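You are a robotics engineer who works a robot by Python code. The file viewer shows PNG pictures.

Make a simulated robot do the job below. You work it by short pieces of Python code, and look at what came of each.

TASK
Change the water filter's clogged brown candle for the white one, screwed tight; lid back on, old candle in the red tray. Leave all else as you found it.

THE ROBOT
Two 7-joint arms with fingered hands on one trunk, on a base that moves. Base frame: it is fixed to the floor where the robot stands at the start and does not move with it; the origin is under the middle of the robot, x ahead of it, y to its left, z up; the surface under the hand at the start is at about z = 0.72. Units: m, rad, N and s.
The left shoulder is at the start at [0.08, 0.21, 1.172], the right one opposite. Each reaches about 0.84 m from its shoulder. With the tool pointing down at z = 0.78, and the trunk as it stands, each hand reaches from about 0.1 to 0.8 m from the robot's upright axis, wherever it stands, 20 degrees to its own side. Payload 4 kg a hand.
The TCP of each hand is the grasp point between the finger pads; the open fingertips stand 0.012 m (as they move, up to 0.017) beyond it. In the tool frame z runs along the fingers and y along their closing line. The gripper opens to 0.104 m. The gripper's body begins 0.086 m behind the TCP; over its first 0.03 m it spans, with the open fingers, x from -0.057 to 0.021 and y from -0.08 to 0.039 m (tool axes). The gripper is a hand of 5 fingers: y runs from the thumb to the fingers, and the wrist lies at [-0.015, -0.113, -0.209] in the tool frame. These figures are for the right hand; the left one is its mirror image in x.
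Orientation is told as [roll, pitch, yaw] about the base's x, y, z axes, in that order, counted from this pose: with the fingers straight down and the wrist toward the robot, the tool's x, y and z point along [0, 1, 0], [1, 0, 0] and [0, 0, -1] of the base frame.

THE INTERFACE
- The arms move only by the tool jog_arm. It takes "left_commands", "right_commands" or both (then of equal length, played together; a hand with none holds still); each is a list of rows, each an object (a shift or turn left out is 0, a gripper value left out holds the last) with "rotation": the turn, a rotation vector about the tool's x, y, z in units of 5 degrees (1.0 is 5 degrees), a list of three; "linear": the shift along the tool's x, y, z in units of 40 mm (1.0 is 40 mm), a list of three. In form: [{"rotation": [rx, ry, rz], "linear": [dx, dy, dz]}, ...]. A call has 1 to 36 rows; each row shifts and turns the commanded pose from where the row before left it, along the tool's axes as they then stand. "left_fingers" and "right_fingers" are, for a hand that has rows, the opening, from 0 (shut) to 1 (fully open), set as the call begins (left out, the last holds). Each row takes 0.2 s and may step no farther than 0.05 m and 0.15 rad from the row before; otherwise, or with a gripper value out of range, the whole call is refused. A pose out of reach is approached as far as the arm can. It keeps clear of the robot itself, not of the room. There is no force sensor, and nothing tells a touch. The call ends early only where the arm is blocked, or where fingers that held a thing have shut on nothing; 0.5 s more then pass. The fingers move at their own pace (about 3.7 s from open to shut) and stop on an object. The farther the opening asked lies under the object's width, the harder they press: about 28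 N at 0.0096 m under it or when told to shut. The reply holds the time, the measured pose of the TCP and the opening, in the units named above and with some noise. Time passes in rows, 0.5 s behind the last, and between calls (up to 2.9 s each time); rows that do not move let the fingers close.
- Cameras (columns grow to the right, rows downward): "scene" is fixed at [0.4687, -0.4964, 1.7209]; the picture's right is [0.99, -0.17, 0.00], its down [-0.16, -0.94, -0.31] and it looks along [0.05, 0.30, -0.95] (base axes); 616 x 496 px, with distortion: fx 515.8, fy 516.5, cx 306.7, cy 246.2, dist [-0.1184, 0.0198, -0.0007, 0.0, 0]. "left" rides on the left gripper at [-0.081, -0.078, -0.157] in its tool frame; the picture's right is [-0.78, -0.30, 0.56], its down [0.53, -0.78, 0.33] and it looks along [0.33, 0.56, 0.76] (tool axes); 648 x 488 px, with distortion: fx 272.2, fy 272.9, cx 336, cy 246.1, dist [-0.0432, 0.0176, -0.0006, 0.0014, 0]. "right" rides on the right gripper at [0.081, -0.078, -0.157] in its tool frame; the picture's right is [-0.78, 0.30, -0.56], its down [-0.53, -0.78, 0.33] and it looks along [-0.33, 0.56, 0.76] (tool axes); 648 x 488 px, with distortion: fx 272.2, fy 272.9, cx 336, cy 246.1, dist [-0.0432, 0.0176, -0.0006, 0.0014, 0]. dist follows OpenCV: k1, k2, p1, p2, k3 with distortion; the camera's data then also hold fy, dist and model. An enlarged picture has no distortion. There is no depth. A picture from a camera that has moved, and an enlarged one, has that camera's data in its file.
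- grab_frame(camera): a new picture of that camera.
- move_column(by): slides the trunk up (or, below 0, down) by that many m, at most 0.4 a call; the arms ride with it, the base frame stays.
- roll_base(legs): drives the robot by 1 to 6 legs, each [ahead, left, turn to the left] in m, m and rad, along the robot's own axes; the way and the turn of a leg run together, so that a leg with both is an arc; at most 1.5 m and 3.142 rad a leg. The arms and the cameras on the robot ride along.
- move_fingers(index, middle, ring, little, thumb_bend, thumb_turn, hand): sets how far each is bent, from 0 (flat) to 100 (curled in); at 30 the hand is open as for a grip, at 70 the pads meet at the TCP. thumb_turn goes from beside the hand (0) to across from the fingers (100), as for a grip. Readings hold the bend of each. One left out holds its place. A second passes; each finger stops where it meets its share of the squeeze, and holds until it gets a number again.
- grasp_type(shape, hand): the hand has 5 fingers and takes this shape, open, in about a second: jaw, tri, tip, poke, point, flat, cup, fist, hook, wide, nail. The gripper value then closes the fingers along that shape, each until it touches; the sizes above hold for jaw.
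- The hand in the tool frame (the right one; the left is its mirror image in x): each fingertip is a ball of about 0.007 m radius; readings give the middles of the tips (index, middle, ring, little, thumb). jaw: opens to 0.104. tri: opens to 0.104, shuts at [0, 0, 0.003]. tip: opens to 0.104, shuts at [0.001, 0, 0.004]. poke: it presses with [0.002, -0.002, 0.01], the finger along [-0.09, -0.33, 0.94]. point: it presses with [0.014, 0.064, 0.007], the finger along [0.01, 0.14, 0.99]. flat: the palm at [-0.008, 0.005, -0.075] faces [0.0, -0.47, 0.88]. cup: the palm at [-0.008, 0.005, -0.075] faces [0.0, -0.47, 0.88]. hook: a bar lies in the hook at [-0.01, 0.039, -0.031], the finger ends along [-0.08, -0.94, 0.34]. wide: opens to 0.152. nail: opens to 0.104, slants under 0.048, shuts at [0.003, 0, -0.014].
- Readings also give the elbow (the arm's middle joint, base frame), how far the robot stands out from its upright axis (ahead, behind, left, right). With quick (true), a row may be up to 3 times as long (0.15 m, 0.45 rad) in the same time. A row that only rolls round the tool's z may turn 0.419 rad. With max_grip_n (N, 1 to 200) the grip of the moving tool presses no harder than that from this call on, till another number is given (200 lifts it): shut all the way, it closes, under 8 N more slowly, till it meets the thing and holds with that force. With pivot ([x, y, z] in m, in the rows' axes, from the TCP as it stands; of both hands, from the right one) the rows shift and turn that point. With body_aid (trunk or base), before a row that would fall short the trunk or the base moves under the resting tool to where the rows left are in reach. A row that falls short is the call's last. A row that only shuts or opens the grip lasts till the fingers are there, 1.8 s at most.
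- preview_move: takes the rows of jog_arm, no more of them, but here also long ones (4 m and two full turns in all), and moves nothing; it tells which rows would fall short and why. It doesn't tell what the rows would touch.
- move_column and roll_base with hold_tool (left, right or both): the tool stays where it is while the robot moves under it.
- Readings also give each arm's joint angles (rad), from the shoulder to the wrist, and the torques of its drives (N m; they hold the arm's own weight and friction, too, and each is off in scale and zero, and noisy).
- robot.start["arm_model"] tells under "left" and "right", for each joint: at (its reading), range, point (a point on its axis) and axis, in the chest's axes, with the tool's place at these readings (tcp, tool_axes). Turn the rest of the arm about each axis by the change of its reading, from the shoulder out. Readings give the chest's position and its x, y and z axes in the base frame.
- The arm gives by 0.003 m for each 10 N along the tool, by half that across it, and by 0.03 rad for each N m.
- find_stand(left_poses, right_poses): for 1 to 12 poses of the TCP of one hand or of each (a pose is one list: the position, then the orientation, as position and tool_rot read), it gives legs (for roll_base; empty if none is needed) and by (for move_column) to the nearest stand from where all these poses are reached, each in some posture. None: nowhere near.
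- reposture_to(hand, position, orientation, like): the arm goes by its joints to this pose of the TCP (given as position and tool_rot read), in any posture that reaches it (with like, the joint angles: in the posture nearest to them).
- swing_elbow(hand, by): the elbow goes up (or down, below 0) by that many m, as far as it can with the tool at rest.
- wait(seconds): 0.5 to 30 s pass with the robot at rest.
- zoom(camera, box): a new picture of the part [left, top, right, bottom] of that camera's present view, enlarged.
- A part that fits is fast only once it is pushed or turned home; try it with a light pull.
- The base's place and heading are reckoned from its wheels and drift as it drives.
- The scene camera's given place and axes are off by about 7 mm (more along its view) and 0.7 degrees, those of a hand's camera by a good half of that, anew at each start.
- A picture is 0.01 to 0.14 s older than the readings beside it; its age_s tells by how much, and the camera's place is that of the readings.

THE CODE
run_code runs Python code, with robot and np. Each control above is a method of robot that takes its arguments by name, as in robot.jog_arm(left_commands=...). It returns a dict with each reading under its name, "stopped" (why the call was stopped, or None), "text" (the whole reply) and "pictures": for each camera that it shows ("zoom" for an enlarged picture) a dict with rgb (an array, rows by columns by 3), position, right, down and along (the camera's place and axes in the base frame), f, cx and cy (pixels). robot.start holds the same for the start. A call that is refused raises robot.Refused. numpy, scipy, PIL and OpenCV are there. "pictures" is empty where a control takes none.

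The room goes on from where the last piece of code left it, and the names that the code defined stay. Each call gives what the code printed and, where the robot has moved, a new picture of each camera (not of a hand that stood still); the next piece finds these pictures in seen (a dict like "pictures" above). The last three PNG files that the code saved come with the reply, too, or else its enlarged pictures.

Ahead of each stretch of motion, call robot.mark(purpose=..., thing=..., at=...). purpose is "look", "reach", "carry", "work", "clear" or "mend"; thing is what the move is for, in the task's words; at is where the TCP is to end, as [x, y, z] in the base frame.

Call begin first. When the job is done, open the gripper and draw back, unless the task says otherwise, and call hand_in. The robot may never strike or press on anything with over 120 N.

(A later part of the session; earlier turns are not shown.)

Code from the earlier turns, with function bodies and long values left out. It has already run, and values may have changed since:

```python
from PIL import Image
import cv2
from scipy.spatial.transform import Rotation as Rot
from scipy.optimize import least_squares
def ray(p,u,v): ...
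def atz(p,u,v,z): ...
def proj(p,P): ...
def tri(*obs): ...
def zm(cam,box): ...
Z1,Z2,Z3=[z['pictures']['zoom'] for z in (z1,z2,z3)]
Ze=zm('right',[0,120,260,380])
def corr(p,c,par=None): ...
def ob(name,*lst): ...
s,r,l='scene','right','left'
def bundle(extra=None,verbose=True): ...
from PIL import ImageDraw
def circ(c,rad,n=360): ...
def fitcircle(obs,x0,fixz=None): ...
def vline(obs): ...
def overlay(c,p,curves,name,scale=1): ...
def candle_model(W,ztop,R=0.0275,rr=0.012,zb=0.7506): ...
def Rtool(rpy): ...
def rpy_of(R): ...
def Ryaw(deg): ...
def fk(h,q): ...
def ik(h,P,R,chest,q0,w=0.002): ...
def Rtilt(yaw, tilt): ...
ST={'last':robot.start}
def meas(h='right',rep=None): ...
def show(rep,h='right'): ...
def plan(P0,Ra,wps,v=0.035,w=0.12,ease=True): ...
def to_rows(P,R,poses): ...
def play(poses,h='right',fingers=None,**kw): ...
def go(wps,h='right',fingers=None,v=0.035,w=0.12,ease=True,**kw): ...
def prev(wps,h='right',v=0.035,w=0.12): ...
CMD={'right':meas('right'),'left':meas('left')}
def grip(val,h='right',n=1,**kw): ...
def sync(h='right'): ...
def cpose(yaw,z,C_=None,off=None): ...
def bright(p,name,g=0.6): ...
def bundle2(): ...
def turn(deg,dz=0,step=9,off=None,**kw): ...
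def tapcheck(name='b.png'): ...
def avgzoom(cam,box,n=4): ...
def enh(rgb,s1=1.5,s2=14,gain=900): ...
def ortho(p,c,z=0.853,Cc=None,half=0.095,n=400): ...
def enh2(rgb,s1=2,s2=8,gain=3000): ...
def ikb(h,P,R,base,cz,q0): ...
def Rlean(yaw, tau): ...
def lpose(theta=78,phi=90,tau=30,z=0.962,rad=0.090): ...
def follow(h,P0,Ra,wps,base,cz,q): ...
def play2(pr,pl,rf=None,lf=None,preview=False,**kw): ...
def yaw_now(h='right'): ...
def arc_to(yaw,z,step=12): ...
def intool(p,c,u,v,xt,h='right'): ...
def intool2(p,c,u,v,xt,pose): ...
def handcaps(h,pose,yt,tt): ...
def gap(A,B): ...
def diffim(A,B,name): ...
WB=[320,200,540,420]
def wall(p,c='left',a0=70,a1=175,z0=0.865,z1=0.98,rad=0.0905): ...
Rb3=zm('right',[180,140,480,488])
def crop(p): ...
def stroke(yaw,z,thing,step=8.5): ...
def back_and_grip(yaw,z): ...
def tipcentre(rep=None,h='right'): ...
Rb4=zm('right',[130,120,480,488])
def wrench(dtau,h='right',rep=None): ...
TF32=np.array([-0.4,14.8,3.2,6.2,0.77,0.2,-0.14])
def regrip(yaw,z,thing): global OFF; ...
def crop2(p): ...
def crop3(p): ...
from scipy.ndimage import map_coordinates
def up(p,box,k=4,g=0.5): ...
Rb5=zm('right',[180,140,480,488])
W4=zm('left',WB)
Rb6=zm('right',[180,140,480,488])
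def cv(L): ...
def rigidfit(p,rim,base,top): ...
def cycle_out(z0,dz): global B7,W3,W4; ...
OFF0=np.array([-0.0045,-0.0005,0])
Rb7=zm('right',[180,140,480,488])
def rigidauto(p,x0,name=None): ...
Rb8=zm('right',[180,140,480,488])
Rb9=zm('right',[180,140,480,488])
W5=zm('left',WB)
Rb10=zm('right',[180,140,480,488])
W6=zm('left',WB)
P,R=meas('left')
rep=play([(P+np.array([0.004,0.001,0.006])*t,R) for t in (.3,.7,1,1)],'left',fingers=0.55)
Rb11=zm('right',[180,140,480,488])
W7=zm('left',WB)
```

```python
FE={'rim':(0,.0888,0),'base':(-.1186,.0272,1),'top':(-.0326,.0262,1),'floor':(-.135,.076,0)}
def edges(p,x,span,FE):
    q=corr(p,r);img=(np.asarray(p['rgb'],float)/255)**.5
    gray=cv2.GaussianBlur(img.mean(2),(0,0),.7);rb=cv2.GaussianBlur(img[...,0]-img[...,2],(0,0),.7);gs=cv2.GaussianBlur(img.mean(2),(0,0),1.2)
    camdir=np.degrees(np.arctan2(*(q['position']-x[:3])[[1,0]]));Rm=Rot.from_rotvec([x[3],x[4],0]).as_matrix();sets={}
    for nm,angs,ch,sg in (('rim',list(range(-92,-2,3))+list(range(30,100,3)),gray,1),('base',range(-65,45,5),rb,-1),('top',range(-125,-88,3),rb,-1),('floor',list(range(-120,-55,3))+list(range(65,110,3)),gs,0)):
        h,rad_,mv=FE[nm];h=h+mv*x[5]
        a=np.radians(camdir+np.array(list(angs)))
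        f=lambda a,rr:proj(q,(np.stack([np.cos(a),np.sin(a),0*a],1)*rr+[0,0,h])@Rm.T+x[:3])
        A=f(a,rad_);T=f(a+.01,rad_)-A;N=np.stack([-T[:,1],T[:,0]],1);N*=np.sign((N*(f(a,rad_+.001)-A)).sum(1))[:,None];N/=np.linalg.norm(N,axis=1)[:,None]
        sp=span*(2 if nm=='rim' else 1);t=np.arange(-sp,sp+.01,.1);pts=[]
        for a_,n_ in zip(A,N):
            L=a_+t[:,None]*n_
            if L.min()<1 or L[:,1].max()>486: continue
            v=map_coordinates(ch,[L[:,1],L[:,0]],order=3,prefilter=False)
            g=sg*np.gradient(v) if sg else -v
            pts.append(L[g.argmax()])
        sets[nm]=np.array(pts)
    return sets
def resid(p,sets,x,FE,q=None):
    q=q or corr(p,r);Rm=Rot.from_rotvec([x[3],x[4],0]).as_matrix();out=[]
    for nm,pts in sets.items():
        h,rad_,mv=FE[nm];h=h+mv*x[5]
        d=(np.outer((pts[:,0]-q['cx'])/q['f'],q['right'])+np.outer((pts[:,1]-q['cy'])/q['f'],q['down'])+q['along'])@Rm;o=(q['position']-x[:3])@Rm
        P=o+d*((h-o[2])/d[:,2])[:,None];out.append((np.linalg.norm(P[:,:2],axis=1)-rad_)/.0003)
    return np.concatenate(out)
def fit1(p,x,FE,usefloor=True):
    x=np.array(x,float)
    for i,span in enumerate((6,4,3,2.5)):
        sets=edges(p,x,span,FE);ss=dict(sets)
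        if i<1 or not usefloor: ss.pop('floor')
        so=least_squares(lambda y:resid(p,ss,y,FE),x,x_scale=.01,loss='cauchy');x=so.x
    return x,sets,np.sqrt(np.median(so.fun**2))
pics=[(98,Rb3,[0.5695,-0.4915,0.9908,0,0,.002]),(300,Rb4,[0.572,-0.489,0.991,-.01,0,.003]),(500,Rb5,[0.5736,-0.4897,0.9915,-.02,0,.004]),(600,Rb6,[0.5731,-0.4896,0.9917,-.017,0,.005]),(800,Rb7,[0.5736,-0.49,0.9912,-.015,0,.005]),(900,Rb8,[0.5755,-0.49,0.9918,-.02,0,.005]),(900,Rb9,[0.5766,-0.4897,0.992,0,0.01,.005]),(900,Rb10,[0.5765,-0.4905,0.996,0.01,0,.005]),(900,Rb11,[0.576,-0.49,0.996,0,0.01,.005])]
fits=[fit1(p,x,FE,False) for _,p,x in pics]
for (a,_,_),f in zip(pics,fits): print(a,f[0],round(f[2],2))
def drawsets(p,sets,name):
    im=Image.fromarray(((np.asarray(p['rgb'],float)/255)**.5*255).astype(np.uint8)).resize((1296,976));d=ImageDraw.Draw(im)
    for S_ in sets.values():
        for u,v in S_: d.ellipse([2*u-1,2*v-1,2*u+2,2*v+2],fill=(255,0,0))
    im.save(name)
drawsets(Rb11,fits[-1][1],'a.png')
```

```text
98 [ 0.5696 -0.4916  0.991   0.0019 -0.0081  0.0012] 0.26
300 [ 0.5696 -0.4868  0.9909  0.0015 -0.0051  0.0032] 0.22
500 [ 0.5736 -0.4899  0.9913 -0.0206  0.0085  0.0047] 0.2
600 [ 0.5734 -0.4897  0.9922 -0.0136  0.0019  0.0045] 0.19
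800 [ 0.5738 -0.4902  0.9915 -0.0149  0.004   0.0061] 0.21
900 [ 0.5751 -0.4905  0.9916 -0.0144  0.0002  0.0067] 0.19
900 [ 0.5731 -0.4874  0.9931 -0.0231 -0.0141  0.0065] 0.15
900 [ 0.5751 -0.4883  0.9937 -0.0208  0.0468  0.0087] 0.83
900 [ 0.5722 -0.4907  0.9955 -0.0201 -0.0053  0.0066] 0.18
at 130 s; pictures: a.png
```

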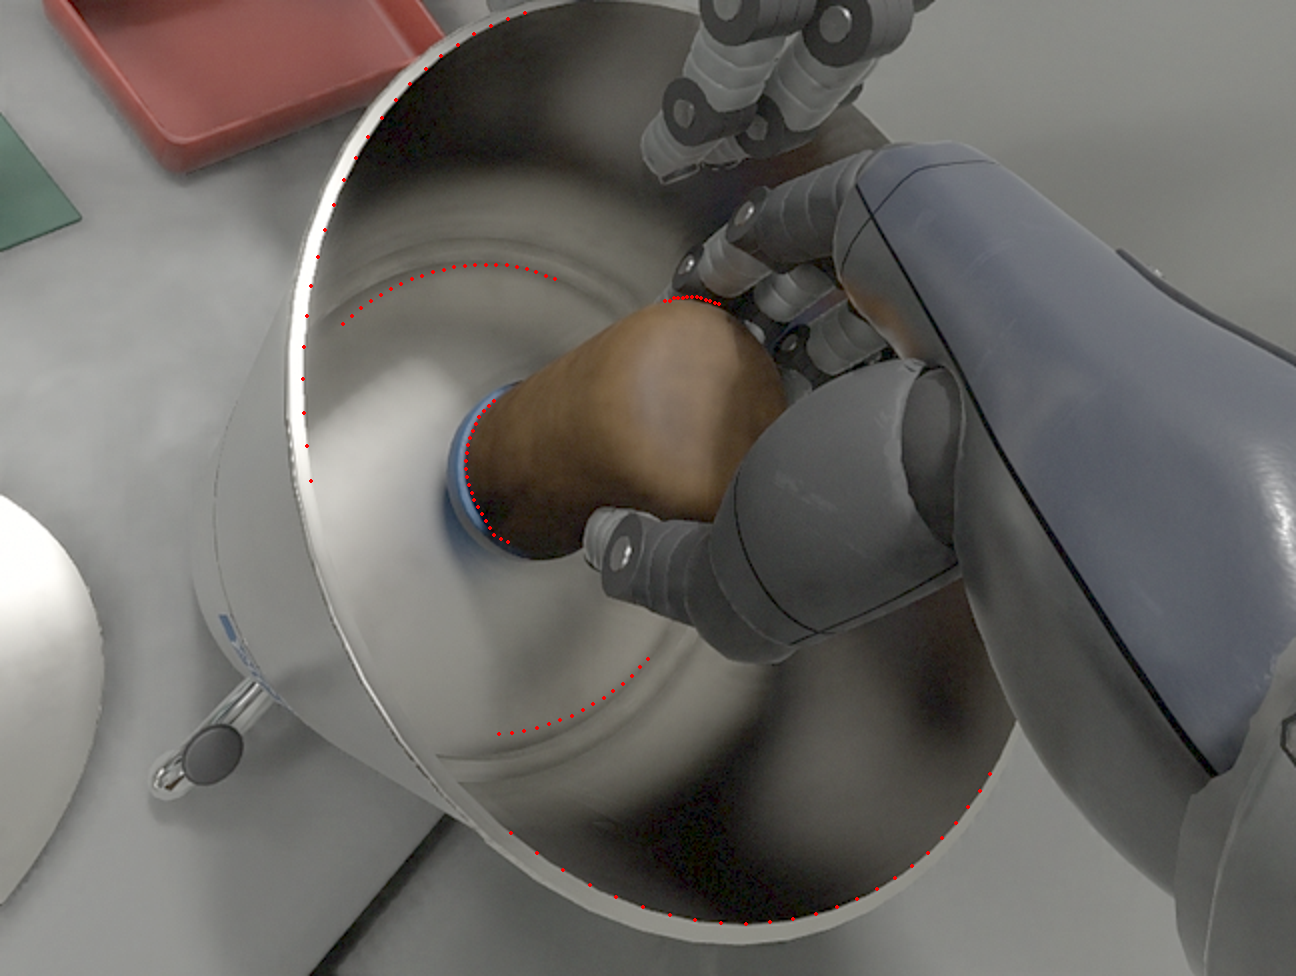

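```python
P,R=CMD['right']
robot.mark(purpose='work',thing='clogged brown candle',at=[P[0],P[1],0.946])
Pl,Rl=CMD['left'];Pl2=np.array([0.5915,-0.4052,0.970])
ts=(.15,.4,.65,.85,1)
rep=play2([(P+[0,0,(0.946-P[2])*t],R) for t in ts],[(Pl+(Pl2-Pl)*t,Rl) for t in ts],lf=0.45)
CMD['right']=(np.array([P[0],P[1],0.946]),R)
rep=grip(0.7)
Rb12=zm('right',[180,140,480,488]);f=fit1(Rb12,[0.574,-0.491,0.990,0,0,.0066],FE,False);print(f[0],f[2])
bright(zm('left',WB),'a.png')
```

```text
t 131.6 stopped None pos [0.5717, -0.4939, 0.9464] rot [ 0.   0.1 32.3] open 0.0405 bend [50.0, 51.0, 57.0, 45.0, 55.0, 100.0]
   q [0.532, 1.033, -0.817, 0.871, 1.185, -1.281, -0.929] tau [-1.13, 16.19, 4.46, 6.75, 1.38, 0.2, -0.09] elbow [0.1936, -0.4826, 1.1053] chest [0.0633, -0.0538, 1.2721]
t 131.6 stopped None pos [0.5916, -0.4035, 0.9697] rot [ -0.3 -27.8 -92.8] open 0.0453 bend [52.0, 52.0, 52.0, 52.0, 53.0, 100.0]
   q [-0.372, 0.869, 0.216, 0.784, 0.873, -1.11, -1.248] tau [0.13, 13.75, -1.14, 4.91, 0.83, 0.78, 0.09] elbow [0.3646, -0.0375, 1.0644] chest [0.0633, -0.0538, 1.2721]
t 133.1 stopped None pos [0.572, -0.4926, 0.944] rot [ 0.1  0.3 32.3] open 0.0734 bend [42.0, 42.0, 42.0, 41.0, 42.0, 99.0]
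   q [0.531, 1.031, -0.817, 0.867, 1.185, -1.281, -0.932] tau [-0.68, 14.68, 3.43, 5.88, 0.78, 0.22, -0.16] elbow [0.1972, -0.4834, 1.1063] chest [0.0636, -0.0531, 1.2726]
   tips [[0.0063, 0.043, 0.0039], [-0.0123, 0.044, 0.0035], [-0.0284, 0.0427, 0.0002], [-0.0433, 0.0457, -0.0141], [0.0, -0.0448, 0.0025]]
[ 0.5718 -0.4922  0.9911  0.0043 -0.0077  0.0063] 0.21366596214382935
at 133 s; pictures: scene, right, left, a.png
```

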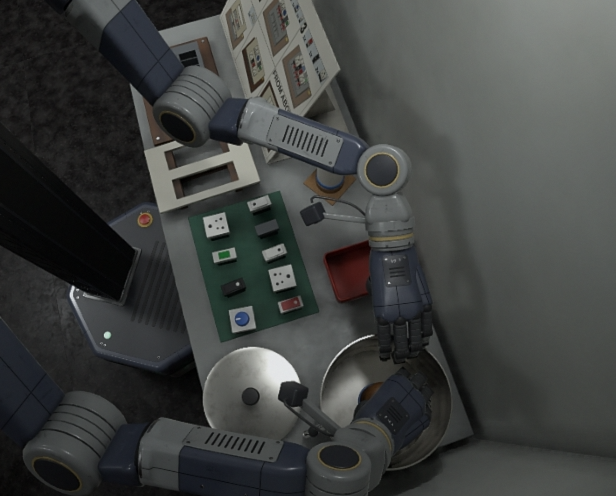

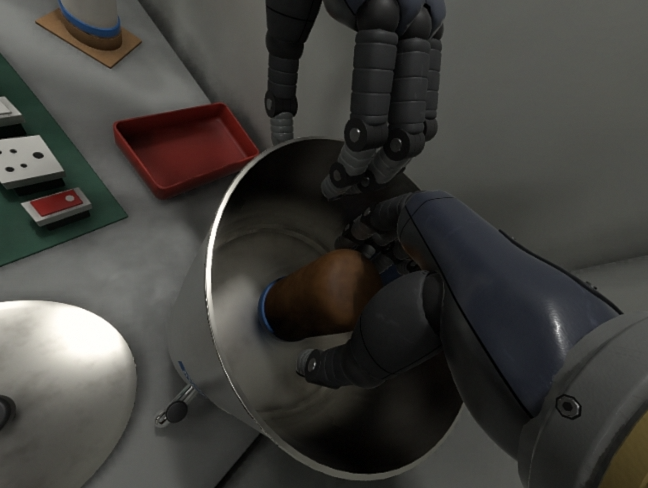

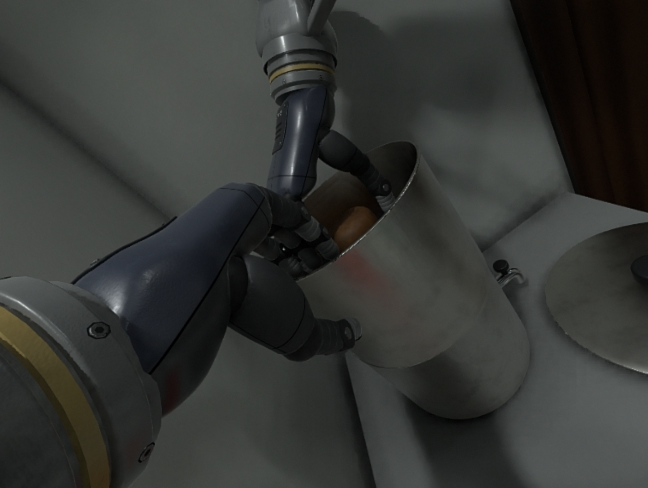

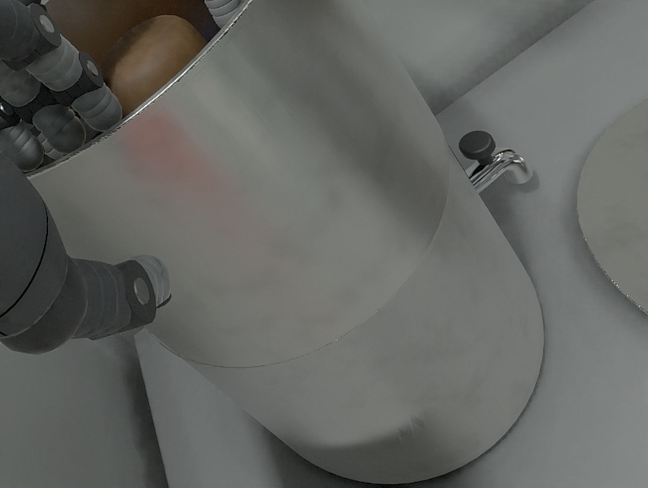

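```python
C=np.array([0.5748,-0.4925]);OFF=OFF0.copy()
robot.mark(purpose='work',thing='clogged brown candle',at=cpose(-68,0.947)[0].tolist())
Pl,Rl=CMD['left'];pr=arc_to(-68,0.947,step=8.5)
rep=play2(pr,[(Pl+[0,-0.0012,0],Rl)],lf=0.0);CMD['right']=pr[-1]
rep=grip(0.0);OFF,rr=tipcentre();P,R=meas();print('centre in tool',OFF,rr,'world',P+R@OFF)
def after():
    global RbL,fL
    print(wrench(np.array(ST['last']['right_joint torques'])-TF32))
    RbL=zm('right',[180,140,480,488]);fs=[fit1(RbL,[0.573,y,0.991,t,0,h],FE,False) for y,t in ((-0.4915,0),(-0.4895,-.015)) for h in (.002,.008)];fL=min(fs,key=lambda f:f[2]);print('fit',fL[0],round(fL[2],2))
    bright(RbL,'a.png');bright(zm('left',WB),'b.png')
rep=stroke(32,0.9515,'clogged brown candle');after()
```

```text
t 136.7 stopped None pos [0.5777, -0.4922, 0.9462] rot [ -0.2  -0.2 -67.8] open 0.0734 bend [42.0, 42.0, 42.0, 42.0, 42.0, 99.0]
   q [0.278, 0.93, -0.857, 1.098, 0.047, -1.555, 1.222] tau [-0.25, 13.61, 2.58, 5.8, -0.61, -0.02, -0.15] elbow [0.2306, -0.4288, 1.0814] chest [0.0638, -0.0528, 1.2724]
t 136.7 stopped None pos [0.5915, -0.4052, 0.9702] rot [  0.1 -27.8 -93.4] open 0.0013 bend [71.0, 69.0, 62.0, 56.0, 68.0, 100.0]
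   q [-0.374, 0.88, 0.215, 0.766, 0.871, -1.105, -1.257] tau [0.28, 13.65, -1.05, 5.06, 0.98, 0.78, 0.5] elbow [0.3683, -0.0399, 1.0669] chest [0.0638, -0.0528, 1.2724]
t 138.8 stopped None pos [0.5767, -0.4914, 0.9458] rot [  0.1  -0.2 -67.8] open 0.0384 bend [54.0, 53.0, 60.0, 60.0, 55.0, 100.0]
   q [0.278, 0.93, -0.857, 1.1, 0.049, -1.555, 1.222] tau [0.1, 14.31, 3.11, 5.09, -0.77, -0.16, -0.2] elbow [0.2306, -0.4288, 1.0814] chest [0.0639, -0.0527, 1.2724]
   tips [[0.0059, 0.0273, 0.0039], [-0.0111, 0.0295, 0.0039], [-0.0271, 0.0215, 0.0002], [-0.0415, 0.0235, -0.0123], [0.0001, -0.0304, 0.0027]]
centre in tool [-0.0051 -0.0006  0.    ] 0.030217166810979197 world [ 0.5718 -0.4928  0.9458]
t 141.8 stopped None pos [0.5714, -0.4881, 0.948] rot [-0.1  0.2 32.1] open 0.0369 bend [53.0, 53.0, 61.0, 60.0, 55.0, 100.0]
   q [0.545, 1.037, -0.853, 0.894, 1.203, -1.271, -0.904] tau [-0.15, 16.6, 5.07, 6.62, 1.28, -0.53, -0.04] elbow [0.1912, -0.4877, 1.1085] chest [0.0641, -0.0531, 1.2735]
   rows 13 err mm [-1.2 -0.2 -3.5] deg [-0.17  0.16  0.14]
t 141.8 stopped None pos [0.5908, -0.4062, 0.97] rot [  0.1 -27.7 -93.5] open 0.001 bend [71.0, 70.0, 62.0, 56.0, 68.0, 100.0]
   q [-0.375, 0.876, 0.215, 0.771, 0.871, -1.107, -1.255] tau [1.74, 13.08, -0.64, 5.15, 0.64, 1.4, 0.43] elbow [0.3685, -0.0378, 1.066] chest [0.0641, -0.0531, 1.2735]
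(array([ 0.92, -3.33,  5.99,  0.92,  1.12,  0.8 ]), array([2.02, 1.11, 0.73, 0.25, 0.44, 0.24]))
fit [ 0.5709 -0.4919  0.9918 -0.0073 -0.0025  0.0067] 0.2
at 142 s; pictures: scene, right, left, a.png, b.png
```

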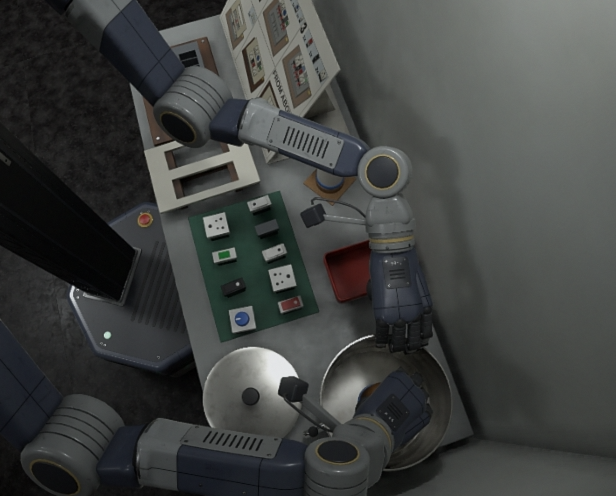

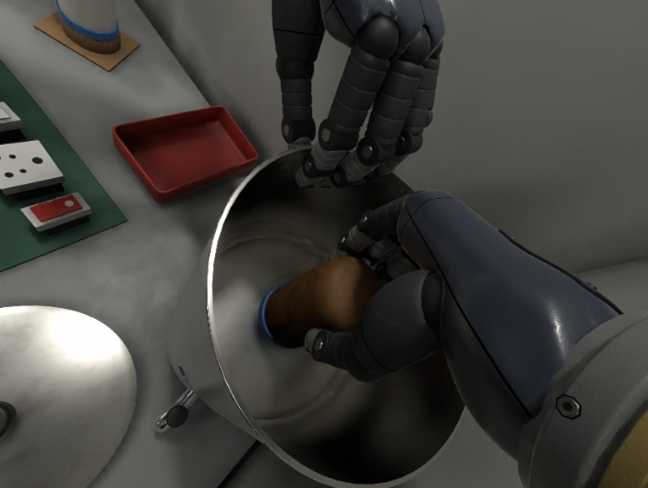

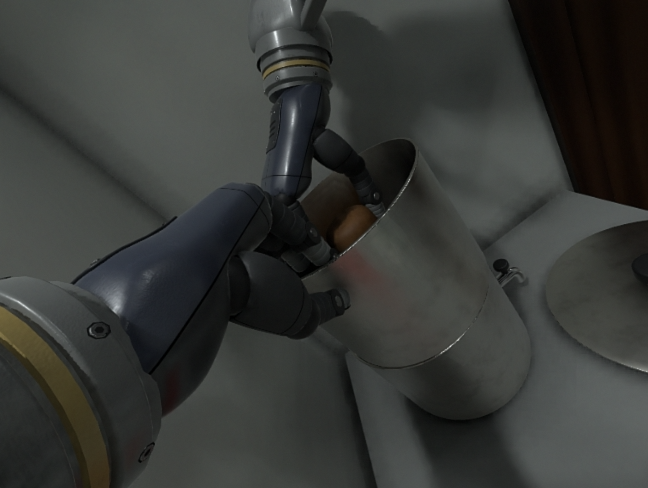

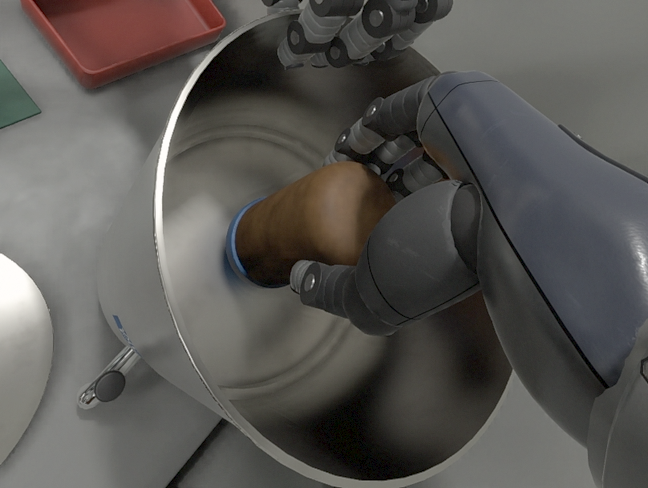

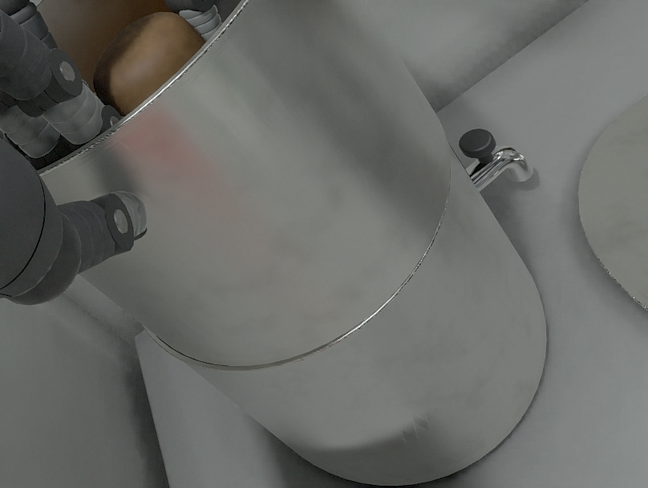

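```python
def unwrap(p,x,a0=-75,a1=60):
    q=corr(p,r);camdir=np.degrees(np.arctan2(*(q['position']-x[:3])[[1,0]]));Rm=Rot.from_rotvec([x[3],x[4],0]).as_matrix()
    hs=np.arange(-.118,-.036,.001);prof=[(0.0272,h) for h in hs]+[(.0152+.012*np.cos(t),-.036+.012*np.sin(t)) for t in np.linspace(0,np.pi/2,38)]+[(rr,-.024) for rr in np.arange(.015,.005,-.0005)]
    prof=np.array(prof)[::-1];a=np.radians(163+np.arange(a0,a1,1.))
    P=np.stack([np.outer(prof[:,0],np.cos(a)),np.outer(prof[:,0],np.sin(a)),np.outer(prof[:,1]+x[5],np.ones_like(a))],-1)
    uv=proj(q,P.reshape(-1,3)@Rm.T+x[:3]).reshape(*P.shape[:2],2).astype(np.float32)
    im=cv2.remap(np.asarray(p['rgb'],np.float32),uv[...,0],uv[...,1],cv2.INTER_LINEAR)
    g=np.log(im[...,0]+im[...,1]+3);return cv2.GaussianBlur(g,(0,0),1.2)-cv2.GaussianBlur(g,(0,0),6)
sel=[(pics[i][0],pics[i][1],fits[i][0]) for i in range(6)]+[(1000,RbL,fL[0])]
U=[unwrap(p,x) for _,p,x in sel];med=np.median(U,0);U=[np.clip(u-med,-.05,.05) for u in U]
im=np.hstack([np.pad(u,((0,0),(0,3)),constant_values=.05) for u in U]);Image.fromarray(cv2.resize(np.clip(128+im*2500,0,255).astype(np.uint8),None,fx=1.5,fy=2.5)).save('a.png')
for i in range(len(U)):
    for j in range(i+1,len(U)):
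        best=[]
        for sft in range(-100,101):
            A=U[i][:,max(0,-sft):135-max(0,sft)];B=U[j][:,max(0,sft):135-max(0,-sft)]
            best.append((np.corrcoef(A.ravel(),B.ravel())[0,1]*np.sqrt(A.shape[1]/135),sft))
        b=max(best);e=(sel[j][0]-sel[i][0]+180)%360-180
        if b[0]>0.15 or abs(e)<70: print(sel[i][0],sel[j][0],'expected',e,'found',b[1],round(b[0],2))
```

```text
98 500 expected 42 found 53 0.18
98 600 expected 142 found 6 0.29
98 800 expected -18 found 11 0.16
300 600 expected -60 found -45 0.25
300 1000 expected -20 found 7 0.28
500 800 expected -60 found -44 0.21
500 900 expected 40 found 57 0.21
600 900 expected -60 found -44 0.18
600 1000 expected 40 found 50 0.24
800 900 expected 100 found 3 0.21
at 142 s; pictures: a.png
```

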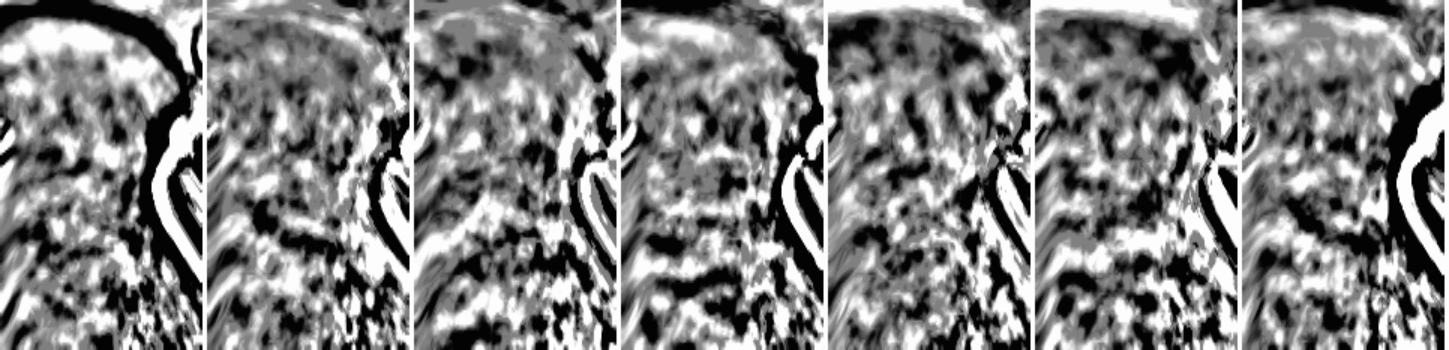

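```python
C=np.array([0.5745,-0.4925])
regrip(-68,0.9475,'clogged brown candle')
rep=stroke(32,0.952,'clogged brown candle');after()
```

```text
t 143.5 stopped None pos [0.5702, -0.4886, 0.9507] rot [ 0.1  0.2 32.1] open 0.0746 bend [41.0, 42.0, 42.0, 42.0, 42.0, 99.0]
   q [0.543, 1.04, -0.85, 0.895, 1.203, -1.276, -0.901] tau [-0.81, 14.41, 3.86, 5.71, 0.7, 0.23, -0.11] elbow [0.1939, -0.4846, 1.1119] chest [0.0629, -0.0535, 1.2726]
   tips [[0.0065, 0.0447, 0.0036], [-0.0111, 0.0447, 0.0039], [-0.0276, 0.0433, 0.0017], [-0.0431, 0.0457, -0.0131], [-0.001, -0.0446, 0.0031]]
t 146.6 stopped None pos [0.5759, -0.492, 0.9476] rot [  0.    0.1 -68.1] open 0.0746 bend [41.0, 42.0, 42.0, 42.0, 42.0, 99.0]
   q [0.278, 0.934, -0.855, 1.1, 0.052, -1.562, 1.22] tau [-0.53, 14.12, 2.55, 5.46, -0.6, 0.08, -0.19] elbow [0.2277, -0.4304, 1.0836] chest [0.0624, -0.0533, 1.2721]
   rows 13 err mm [-3.  -0.7  0.1] deg [ 0.11  0.04 -0.07]
t 148.9 stopped None pos [0.5779, -0.4903, 0.947] rot [ -0.1   0.1 -67.7] open 0.0402 bend [53.0, 53.0, 58.0, 58.0, 55.0, 100.0]
   q [0.276, 0.934, -0.857, 1.1, 0.052, -1.56, 1.218] tau [0.6, 15.01, 3.24, 5.06, -0.96, -0.09, -0.17] elbow [0.2277, -0.4304, 1.0836] chest [0.0625, -0.0531, 1.2722]
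   tips [[0.0071, 0.0306, 0.0039], [-0.0111, 0.0297, 0.0028], [-0.0274, 0.0227, 0.0015], [-0.0423, 0.0248, -0.0121], [0.0, -0.0301, 0.0031]]
centre in tool [-0.0024  0.0007  0.    ] 0.03097670985888953 world [ 0.576  -0.4919  0.947 ]
t 152.1 stopped None pos [0.5713, -0.4925, 0.9516] rot [-0.1 -0.1 32.2] open 0.0383 bend [53.0, 52.0, 58.0, 58.0, 55.0, 100.0]
   q [0.55, 1.051, -0.867, 0.883, 1.227, -1.267, -0.909] tau [-0.88, 15.93, 4.52, 6.06, 0.95, 0.16, -0.11] elbow [0.1948, -0.49, 1.1116] chest [0.0618, -0.0534, 1.2734]
   rows 13 err mm [-1.3 -1.6 -0.4] deg [ 0.01 -0.13  0.2 ]
t 152.1 stopped None pos [0.5903, -0.4058, 0.9699] rot [  0.2 -27.7 -93.5] open 0.0004 bend [71.0, 70.0, 63.0, 57.0, 68.0, 100.0]
   q [-0.374, 0.878, 0.215, 0.77, 0.871, -1.105, -1.257] tau [1.55, 13.14, -0.7, 4.63, 0.71, 1.21, 0.37] elbow [0.3649, -0.0378, 1.0633] chest [0.0618, -0.0534, 1.2734]
(array([ 5.22, -3.52,  2.47,  0.76,  1.23,  0.75]), array([2.02, 1.13, 0.73, 0.25, 0.44, 0.25]))
fit [ 0.574  -0.4933  0.9896 -0.0033 -0.0011  0.0068] 0.21
at 152 s; pictures: scene, right, a.png, b.png
```

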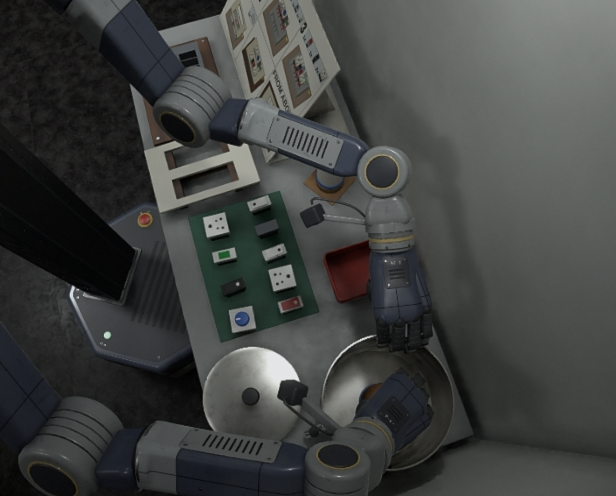

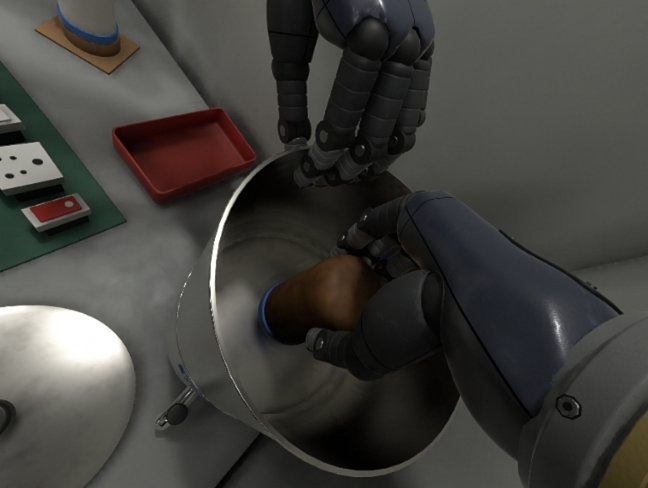

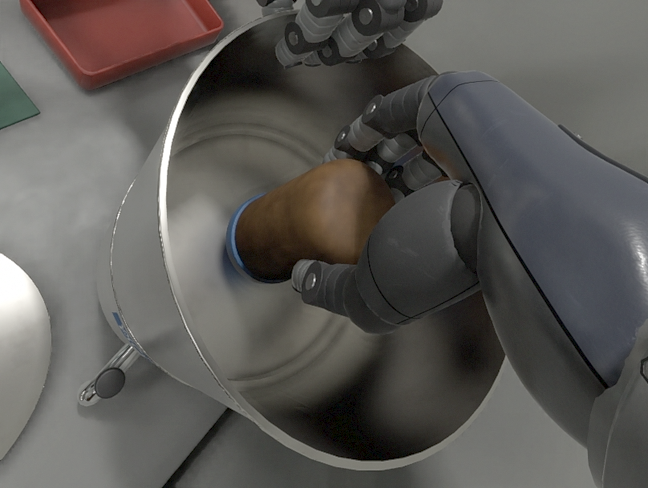

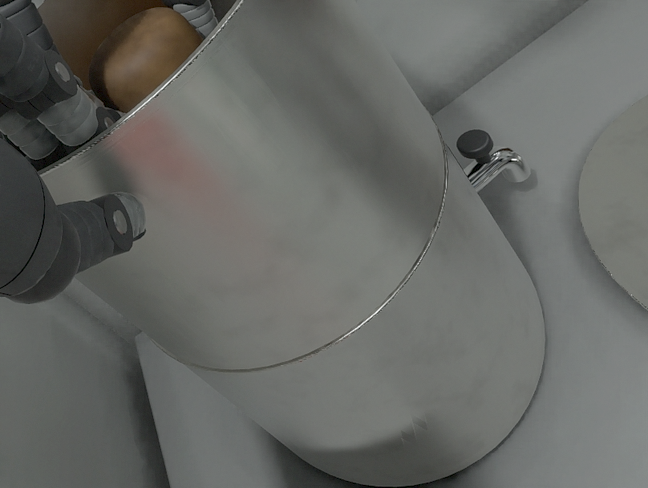

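```python
FREEPOSE=meas();FREEOFF=tipcentre()[0];FREEPIC=RbL;print(FREEPOSE[0],FREEOFF)
W8=zm('left',WB)
P,R=CMD['right']
robot.mark(purpose='carry',thing='clogged brown candle',at=[0.6,-0.24,0.79])
rep=play([(P+[0,0,d],R) for d in (.002,.004,.007,.010)])
print(wrench(np.array(rep['right_joint torques'])-TF32))
W9=zm('left',WB);diffim(W8,W9,'a.png');Rb13=zm('right',[180,140,480,488]);diffim(RbL,Rb13,'b.png')
```

```text
[ 0.5713 -0.4925  0.9516] [-0.0027  0.0005  0.    ]
t 153.3 stopped None pos [0.5712, -0.4926, 0.9628] rot [ 0.2  0.  32. ] open 0.0382 bend [53.0, 52.0, 58.0, 58.0, 55.0, 100.0]
   q [0.55, 1.066, -0.862, 0.894, 1.227, -1.288, -0.89] tau [-0.8, 16.36, 4.51, 6.17, 1.04, 0.4, -0.08] elbow [0.1954, -0.4895, 1.1168] chest [0.0617, -0.0535, 1.2734]
   rows 4 err mm [-1.4 -1.7  0.8] deg [0.15 0.09 0.03]
(array([ 5.6 , -3.41,  2.75,  0.75,  1.12,  0.66]), array([2.  , 1.11, 0.74, 0.24, 0.44, 0.24]))
at 153 s; pictures: scene, right, a.png, b.png
```

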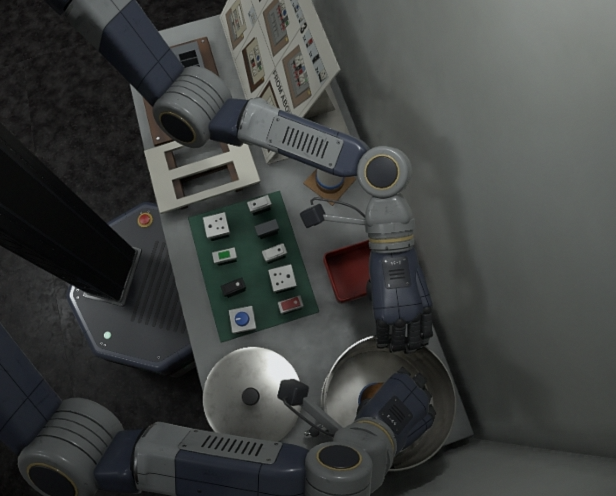

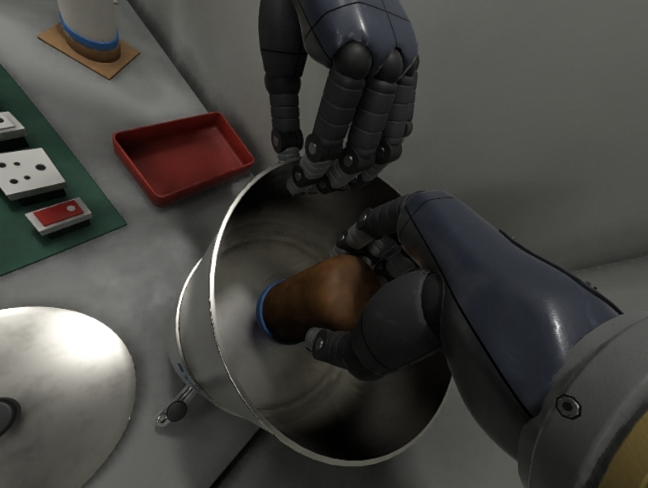

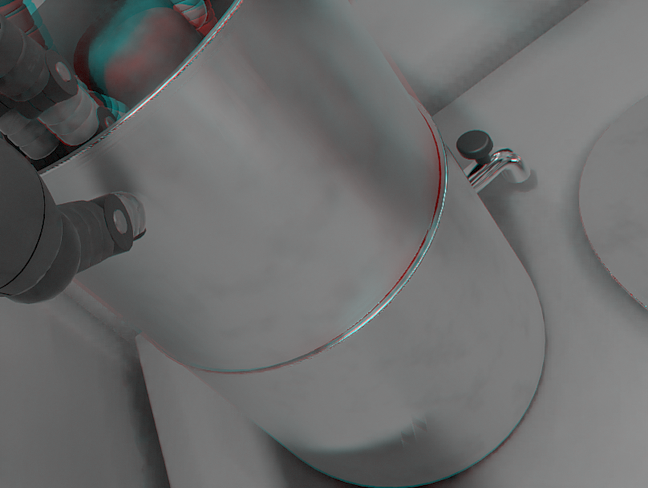

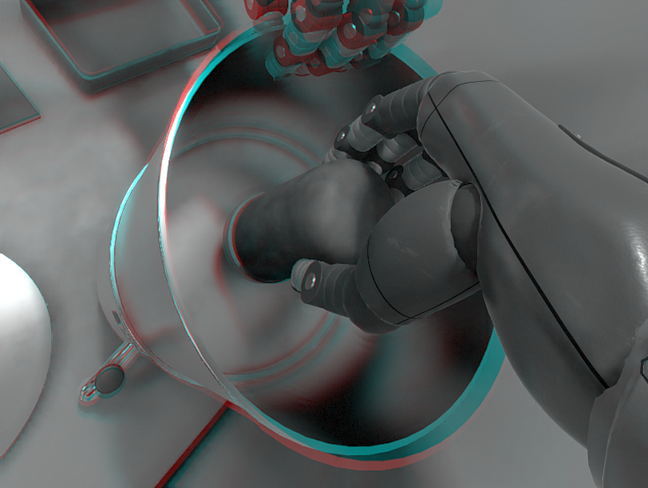

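```python
Ty=zm('right',[90,90,280,225]);bright(Ty,'a.png')
Wc=zm('right',[20,0,160,100]);bright(Wc,'b.png')
for z in (0.745,0.75,0.755):
    print(z,[atz(corr(Z2,s),*p,z)[:2].round(3) for p in [(213,335),(405,277),(448,398),(252,456)]])
    print(z,[atz(corr(Ze,r),*p,z)[:2].round(3) for p in [(268,132),(354,16),(449,68),(383,184)]])
BASE=(0.0578,-0.0494,-0.387)
def Rlay(psi,tilt,rho): return Rtilt(psi-90,tilt)@Rot.from_rotvec([0,0,np.radians(rho)]).as_matrix()
qn=np.array(ST['last']['right_joint angles'])
for psi,tilt,rho in [(8,62,-20),(8,66,-12),(8,70,-5),(16,66,-12),(0,66,-12),(8,60,-30)]:
    Rl_=Rlay(psi,tilt,rho);t=np.radians(tilt);z=0.725+0.078*np.cos(t)+0.03*np.sin(t);Pt=np.array([0.60,-0.243,z])
    q,e,pts=follow('right',*meas(),[([.573,-.492,1.11],Ryaw(0)),([.56,-.3,1.08],Rlay(8,20,-55)),(Pt+[-.01,0,.08],Rl_),(Pt,Rl_)],BASE,1.272,qn)
    H=handcaps('right',(Pt,Rl_),.035,.035);low=H[0][:,2]-H[1];i=low.argmin()
    print(psi,tilt,rho,'z',round(z,3),q.round(2),round(e,4),'elbow',pts[3].round(2),'wrist',pts[5].round(3),'lowest',H[0][i].round(3),low[i].round(3),H[2][i])
```

```text
0.745 [array([ 0.542, -0.196]), array([ 0.703, -0.173]), array([ 0.714, -0.277]), array([ 0.555, -0.297])]
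0.745 [array([ 0.545, -0.197]), array([ 0.706, -0.173]), array([ 0.724, -0.273]), array([ 0.559, -0.295])]
0.75 [array([ 0.541, -0.197]), array([ 0.702, -0.175]), array([ 0.713, -0.278]), array([ 0.554, -0.298])]
0.75 [array([ 0.543, -0.199]), array([ 0.702, -0.175]), array([ 0.72 , -0.274]), array([ 0.557, -0.296])]
0.755 [array([ 0.541, -0.199]), array([ 0.701, -0.177]), array([ 0.712, -0.279]), array([ 0.554, -0.299])]
0.755 [array([ 0.54, -0.2 ]), array([ 0.698, -0.176]), array([ 0.716, -0.274]), array([ 0.555, -0.297])]
8 62 -20 z 0.788 [-0.46  0.3  -0.39  0.8  -1.56 -0.85  3.  ] 0.0164 elbow [ 0.13 -0.28  0.98] wrist [ 0.379 -0.171  0.858] lowest [ 0.586 -0.293  0.767] 0.758 10
8 66 -12 z 0.784 [-0.69  0.28 -0.03  0.85 -1.57 -0.79  3.  ] 0.0329 elbow [ 0.12 -0.26  0.98] wrist [ 0.381 -0.167  0.872] lowest [ 0.585 -0.289  0.756] 0.747 10
8 70 -5 z 0.78 [-0.9   0.28  0.31  0.91 -1.57 -0.72  3.  ] 0.0486 elbow [ 0.11 -0.24  0.98] wrist [ 0.383 -0.169  0.884] lowest [ 0.584 -0.284  0.745] 0.737 10
16 66 -12 z 0.784 [-0.44  0.24 -0.29  0.92 -1.57 -0.64  3.  ] 0.0323 elbow [ 0.1  -0.28  0.98] wrist [ 0.374 -0.195  0.872] lowest [ 0.591 -0.29   0.756] 0.747 10
0 66 -12 z 0.784 [-0.84  0.35  0.14  0.78 -1.57 -0.93  3.  ] 0.0366 elbow [ 0.13 -0.24  0.98] wrist [ 0.392 -0.142  0.876] lowest [ 0.579 -0.286  0.756] 0.747 10
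8 60 -30 z 0.79 [-0.25  0.34 -0.76  0.75 -1.56 -0.89  3.  ] 0.009 elbow [ 0.14 -0.3   0.99] wrist [ 0.373 -0.182  0.844] lowest [ 0.59  -0.214  0.773] 0.763 13
at 153 s; pictures: a.png, b.png
```

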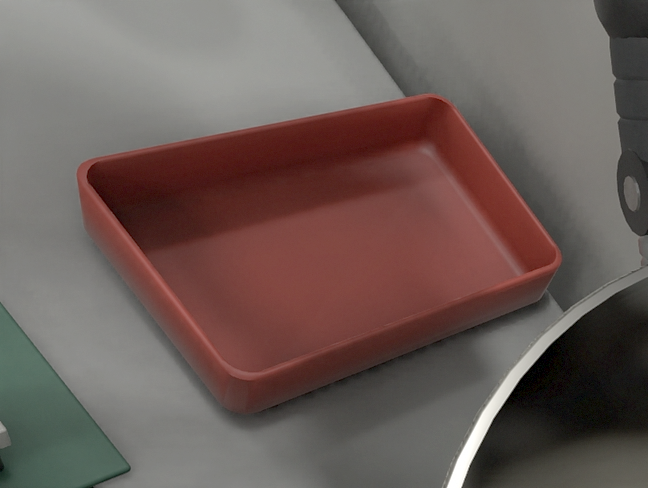

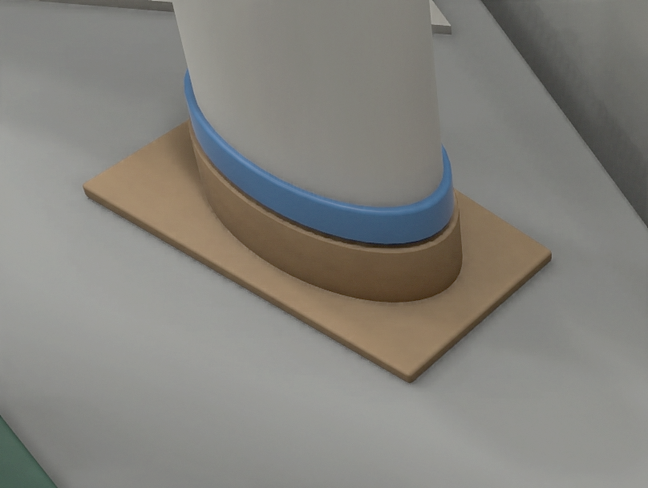

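```python
def armcaps(h,pose,pts,yt=.04,tt=.04):
    H=handcaps(h,pose,yt,tt);P=[H[0]];Rr=[H[1]];ids=list(H[2])
    for k,(a,b,rr) in enumerate(((pts[2],pts[3],.058),(pts[3],pts[5],.048))):
        t=np.linspace(0,1,12)[:,None];P.append(a*(1-t)+b*t);Rr.append(np.full(12,rr));ids+=[20+k]*12
    return np.vstack(P),np.concatenate(Rr),ids
for cz in (1.19,1.16):
  for psi,tilt,rho in [(8,62,-20),(8,66,-15),(8,70,-10)]:
    Rl_=Rlay(psi,tilt,rho);t=np.radians(tilt);z=0.725+0.078*np.cos(t)+0.03*np.sin(t);Pt=np.array([0.60,-0.241,z])
    q,e,pts=follow('right',np.array([.56,-.3,0.98]),Rlay(8,20,-55),[(Pt+[-.01,0,.08],Rl_),(Pt,Rl_)],BASE,cz,np.array([0.1,.7,-.5,1.5,0,-1.5,1.2]))
    print(cz,psi,tilt,rho,'z',round(z,3),q.round(2),round(e,4),'elbow',pts[3].round(2),'wrist',pts[5].round(3))
RA=[]
for pose,cz,q_ in [((np.array([.56,-.28,1.1]),Rlay(8,20,-45)),1.272,[0.1,.7,-.5,1.5,0,-1.5,1.2]),((np.array([.6,-.241,.784]),Rlay(8,66,-15)),1.17,[-.4,.3,-.3,1.2,-1.3,-.8,2.8]),((np.array([.59,-.241,.9]),Rlay(8,55,-15)),1.17,[-.4,.3,-.3,1.2,-1.3,-.8,2.8]),((np.array([.586,-.03,.82]),Ryaw(25)),1.17,[-.7,.6,-.3,1.2,0,-1.2,0.]),((np.array([.586,-.03,.88]),Ryaw(25)),1.17,[-.7,.6,-.3,1.2,0,-1.2,0.])]:
    q,e,pts=ikb('right',*pose,BASE,cz,np.array(q_));A=armcaps('right',pose,pts);RA.append((A[0]+[0,0,1.272-cz],A[1],A[2]));print(q.round(2),e,pts[3].round(2))
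ql=np.array(ST['last']['left_joint angles'])
for P_,yaw,tau in [([.55,0.0,1.2],-70,35),([.53,0.08,1.18],-60,30),([.52,0.15,1.17],-50,30),([.5,0.2,1.17],-40,30),([.52,0.12,1.2],-50,45)]:
    pose=(np.array(P_),Rlean(yaw,tau));q,e,pts=follow('left',*meas('left'),[pose],BASE,1.272,ql);A=armcaps('left',pose,pts,.03,.03)
    print(P_,yaw,tau,q.round(2),round(e,4),'elbow',pts[3].round(2),'wrist',pts[5].round(2),[gap(B,A) for B in RA],'minz',(A[0][:,2]-A[1])[:180].min().round(3))
```

```text
1.19 8 62 -20 z 0.788 [-0.15  0.28 -0.77  1.1  -1.32 -0.91  2.76] 0.0 elbow [ 0.12 -0.31  0.9 ] wrist [ 0.378 -0.17   0.84 ]
1.19 8 66 -15 z 0.784 [-0.2   0.29 -0.74  1.05 -1.36 -0.94  2.92] 0.0001 elbow [ 0.12 -0.3   0.9 ] wrist [ 0.378 -0.165  0.829]
1.19 8 70 -10 z 0.78 [-0.66  0.24 -0.08  1.04 -1.55 -0.84  3.  ] 0.0074 elbow [ 0.1  -0.26  0.89] wrist [ 0.379 -0.162  0.827]
1.16 8 62 -20 z 0.788 [-0.13  0.26 -0.77  1.22 -1.26 -0.92  2.63] 0.0 elbow [ 0.11 -0.31  0.87] wrist [ 0.378 -0.17   0.84 ]
1.16 8 66 -15 z 0.784 [-0.17  0.27 -0.74  1.17 -1.3  -0.94  2.79] 0.0 elbow [ 0.11 -0.3   0.87] wrist [ 0.378 -0.165  0.829]
1.16 8 70 -10 z 0.78 [-0.23  0.27 -0.69  1.13 -1.34 -0.95  2.95] 0.0001 elbow [ 0.12 -0.3   0.87] wrist [ 0.378 -0.162  0.819]
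[ 0.    0.78 -0.68  1.79 -0.11 -1.69  0.99] 1.674527406897188e-05 [ 0.23 -0.36  1.05]
[-0.46  0.23 -0.34  1.13 -1.43 -0.86  2.82] 3.801916290055404e-05 [ 0.1  -0.28  0.87]
[-0.45  0.3  -0.33  1.58 -0.91 -1.11  2.03] 3.262078514055781e-05 [ 0.12 -0.28  0.88]
[-0.68  0.75 -0.2   1.08  0.12 -1.17  0.04] 6.501537707169476e-06 [ 0.24 -0.23  0.94]
[-0.68  0.83 -0.19  1.15  0.13 -1.33  0.05] 6.915240434254599e-06 [ 0.25 -0.22  0.95]
[0.55, 0.0, 1.2] -70 35 [ 0.79  0.7  -0.1   1.98  1.43 -1.78 -0.48] 0.0 elbow [0.37 0.18 1.03] wrist [0.49 0.21 1.31] [(134, 16, 1), (230, 16, 13), (134, 16, 1), (66, 21, 1), (37, 21, 1)] minz 1.17
[0.53, 0.08, 1.18] -60 30 [ 1.18  0.68 -0.25  2.05  1.53 -1.82 -0.45] 0.0 elbow [0.33 0.24 1.03] wrist [0.44 0.26 1.3 ] [(207, 16, 0), (260, 16, 1), (191, 16, 1), (94, 16, 13), (60, 16, 1)] minz 1.152
[0.52, 0.15, 1.17] -50 30 [ 1.41  0.64 -0.25  2.05  1.56 -1.85 -0.5 ] 0.0 elbow [0.29 0.26 1.02] wrist [0.4  0.31 1.29] [(276, 16, 0), (309, 16, 1), (257, 16, 1), (129, 16, 1), (104, 16, 1)] minz 1.142
[0.5, 0.2, 1.17] -40 30 [ 1.56  0.63 -0.19  2.08  1.57 -1.9  -0.49] 0.0 elbow [0.27 0.26 1.02] wrist [0.35 0.34 1.29] [(324, 15, 20), (326, 15, 20), (270, 21, 20), (166, 16, 1), (147, 16, 1)] minz 1.142
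[0.52, 0.12, 1.2] -50 45 [ 1.08  0.5   0.16  2.12  1.58 -1.83 -0.53] 0.0 elbow [0.31 0.19 1.  ] wrist [0.38 0.3  1.27] [(245, 16, 1), (262, 15, 20), (238, 16, 1), (125, 16, 13), (96, 16, 1)] minz 1.167
at 153 s; pictures: none, as the robot has not moved
```

```python
PARK=(np.array([.52,0.13,1.18]),Rlean(-52,30))
robot.mark(purpose='clear',thing="rim of the water filter's upper vessel",at=PARK[0].tolist())
LHOLD=meas('left')
rep=grip(0.42,'left');sync('left');sync()
Pl,Rl=CMD['left']
pl=plan(Pl,Rl,[(Pl+[0,0.008,0.028],Rl),(Pl+[-0.004,0.06,0.07],Rl),(np.array([.55,-.12,1.14]),Rlean(-75,30)),PARK],v=0.032)
pl=[(Pl+[0,.001,.006],Rl)]+pl
P,R=CMD['right']
pr=[(P,R)]*3+plan(P,R,[(P+[0,0,.03],Ryaw(26)),(np.array([.574,-.49,1.115]),Ryaw(-15))],v=0.016,w=0.08)
t=play2(pr,pl,preview=True)
if 'every row is in reach' in t:
    robot.mark(purpose='carry',thing='clogged brown candle',at=[0.6,-0.241,0.785])
    rep=play2(pr,pl)
```

```text
t 155.0 stopped None pos [0.5912, -0.4071, 0.9697] rot [ -0.4 -27.9 -92.9] open 0.0436 bend [54.0, 53.0, 53.0, 50.0, 53.0, 100.0]
   q [-0.375, 0.876, 0.216, 0.77, 0.874, -1.103, -1.251] tau [0.18, 13.63, -1.19, 5.02, 0.79, 0.73, 0.15] elbow [0.3647, -0.0371, 1.0665] chest [0.0621, -0.0534, 1.2734]
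   tips [[-0.006, 0.0281, 0.0048], [0.0106, 0.0285, 0.0039], [0.0283, 0.0309, 0.0003], [0.0431, 0.0362, -0.0118], [-0.0004, -0.0289, 0.0028]]
every row is in reach
left fingertips at the last pose, as now bent (base frame): [[0.53, 0.107, 1.191], [0.544, 0.117, 1.191], [0.557, 0.128, 1.195], [0.568, 0.138, 1.209], [0.504, 0.151, 1.162]]
right fingertips at the last pose, as now bent (base frame): [[0.604, -0.492, 1.111], [0.599, -0.508, 1.111], [0.588, -0.521, 1.114], [0.587, -0.537, 1.127], [0.545, -0.48, 1.112]]
t 160.5 stopped None pos [0.5747, -0.4884, 1.1148] rot [ -0.3   0.  -14.7] open 0.0386 bend [52.0, 53.0, 58.0, 58.0, 55.0, 100.0]
   q [0.559, 1.246, -0.869, 1.306, 0.791, -1.484, 0.291] tau [-0.6, 15.6, 5.48, 4.54, -0.17, 0.87, -0.16] elbow [0.2079, -0.5086, 1.1632] chest [0.0621, -0.0513, 1.2715]
t 160.5 stopped None pos [0.5167, 0.1324, 1.181] rot [  0.1 -30.4 -52.3] open 0.0438 bend [54.0, 53.0, 53.0, 53.0, 53.0, 100.0]
   q [1.223, 0.654, -0.061, 2.08, 1.541, -1.946, -0.445] tau [-0.17, 7.78, -0.68, 1.54, 0.27, 1.66, 0.1] elbow [0.322, 0.2419, 1.0223] chest [0.0621, -0.0513, 1.2715]
at 160 s; pictures: scene, right, left
```

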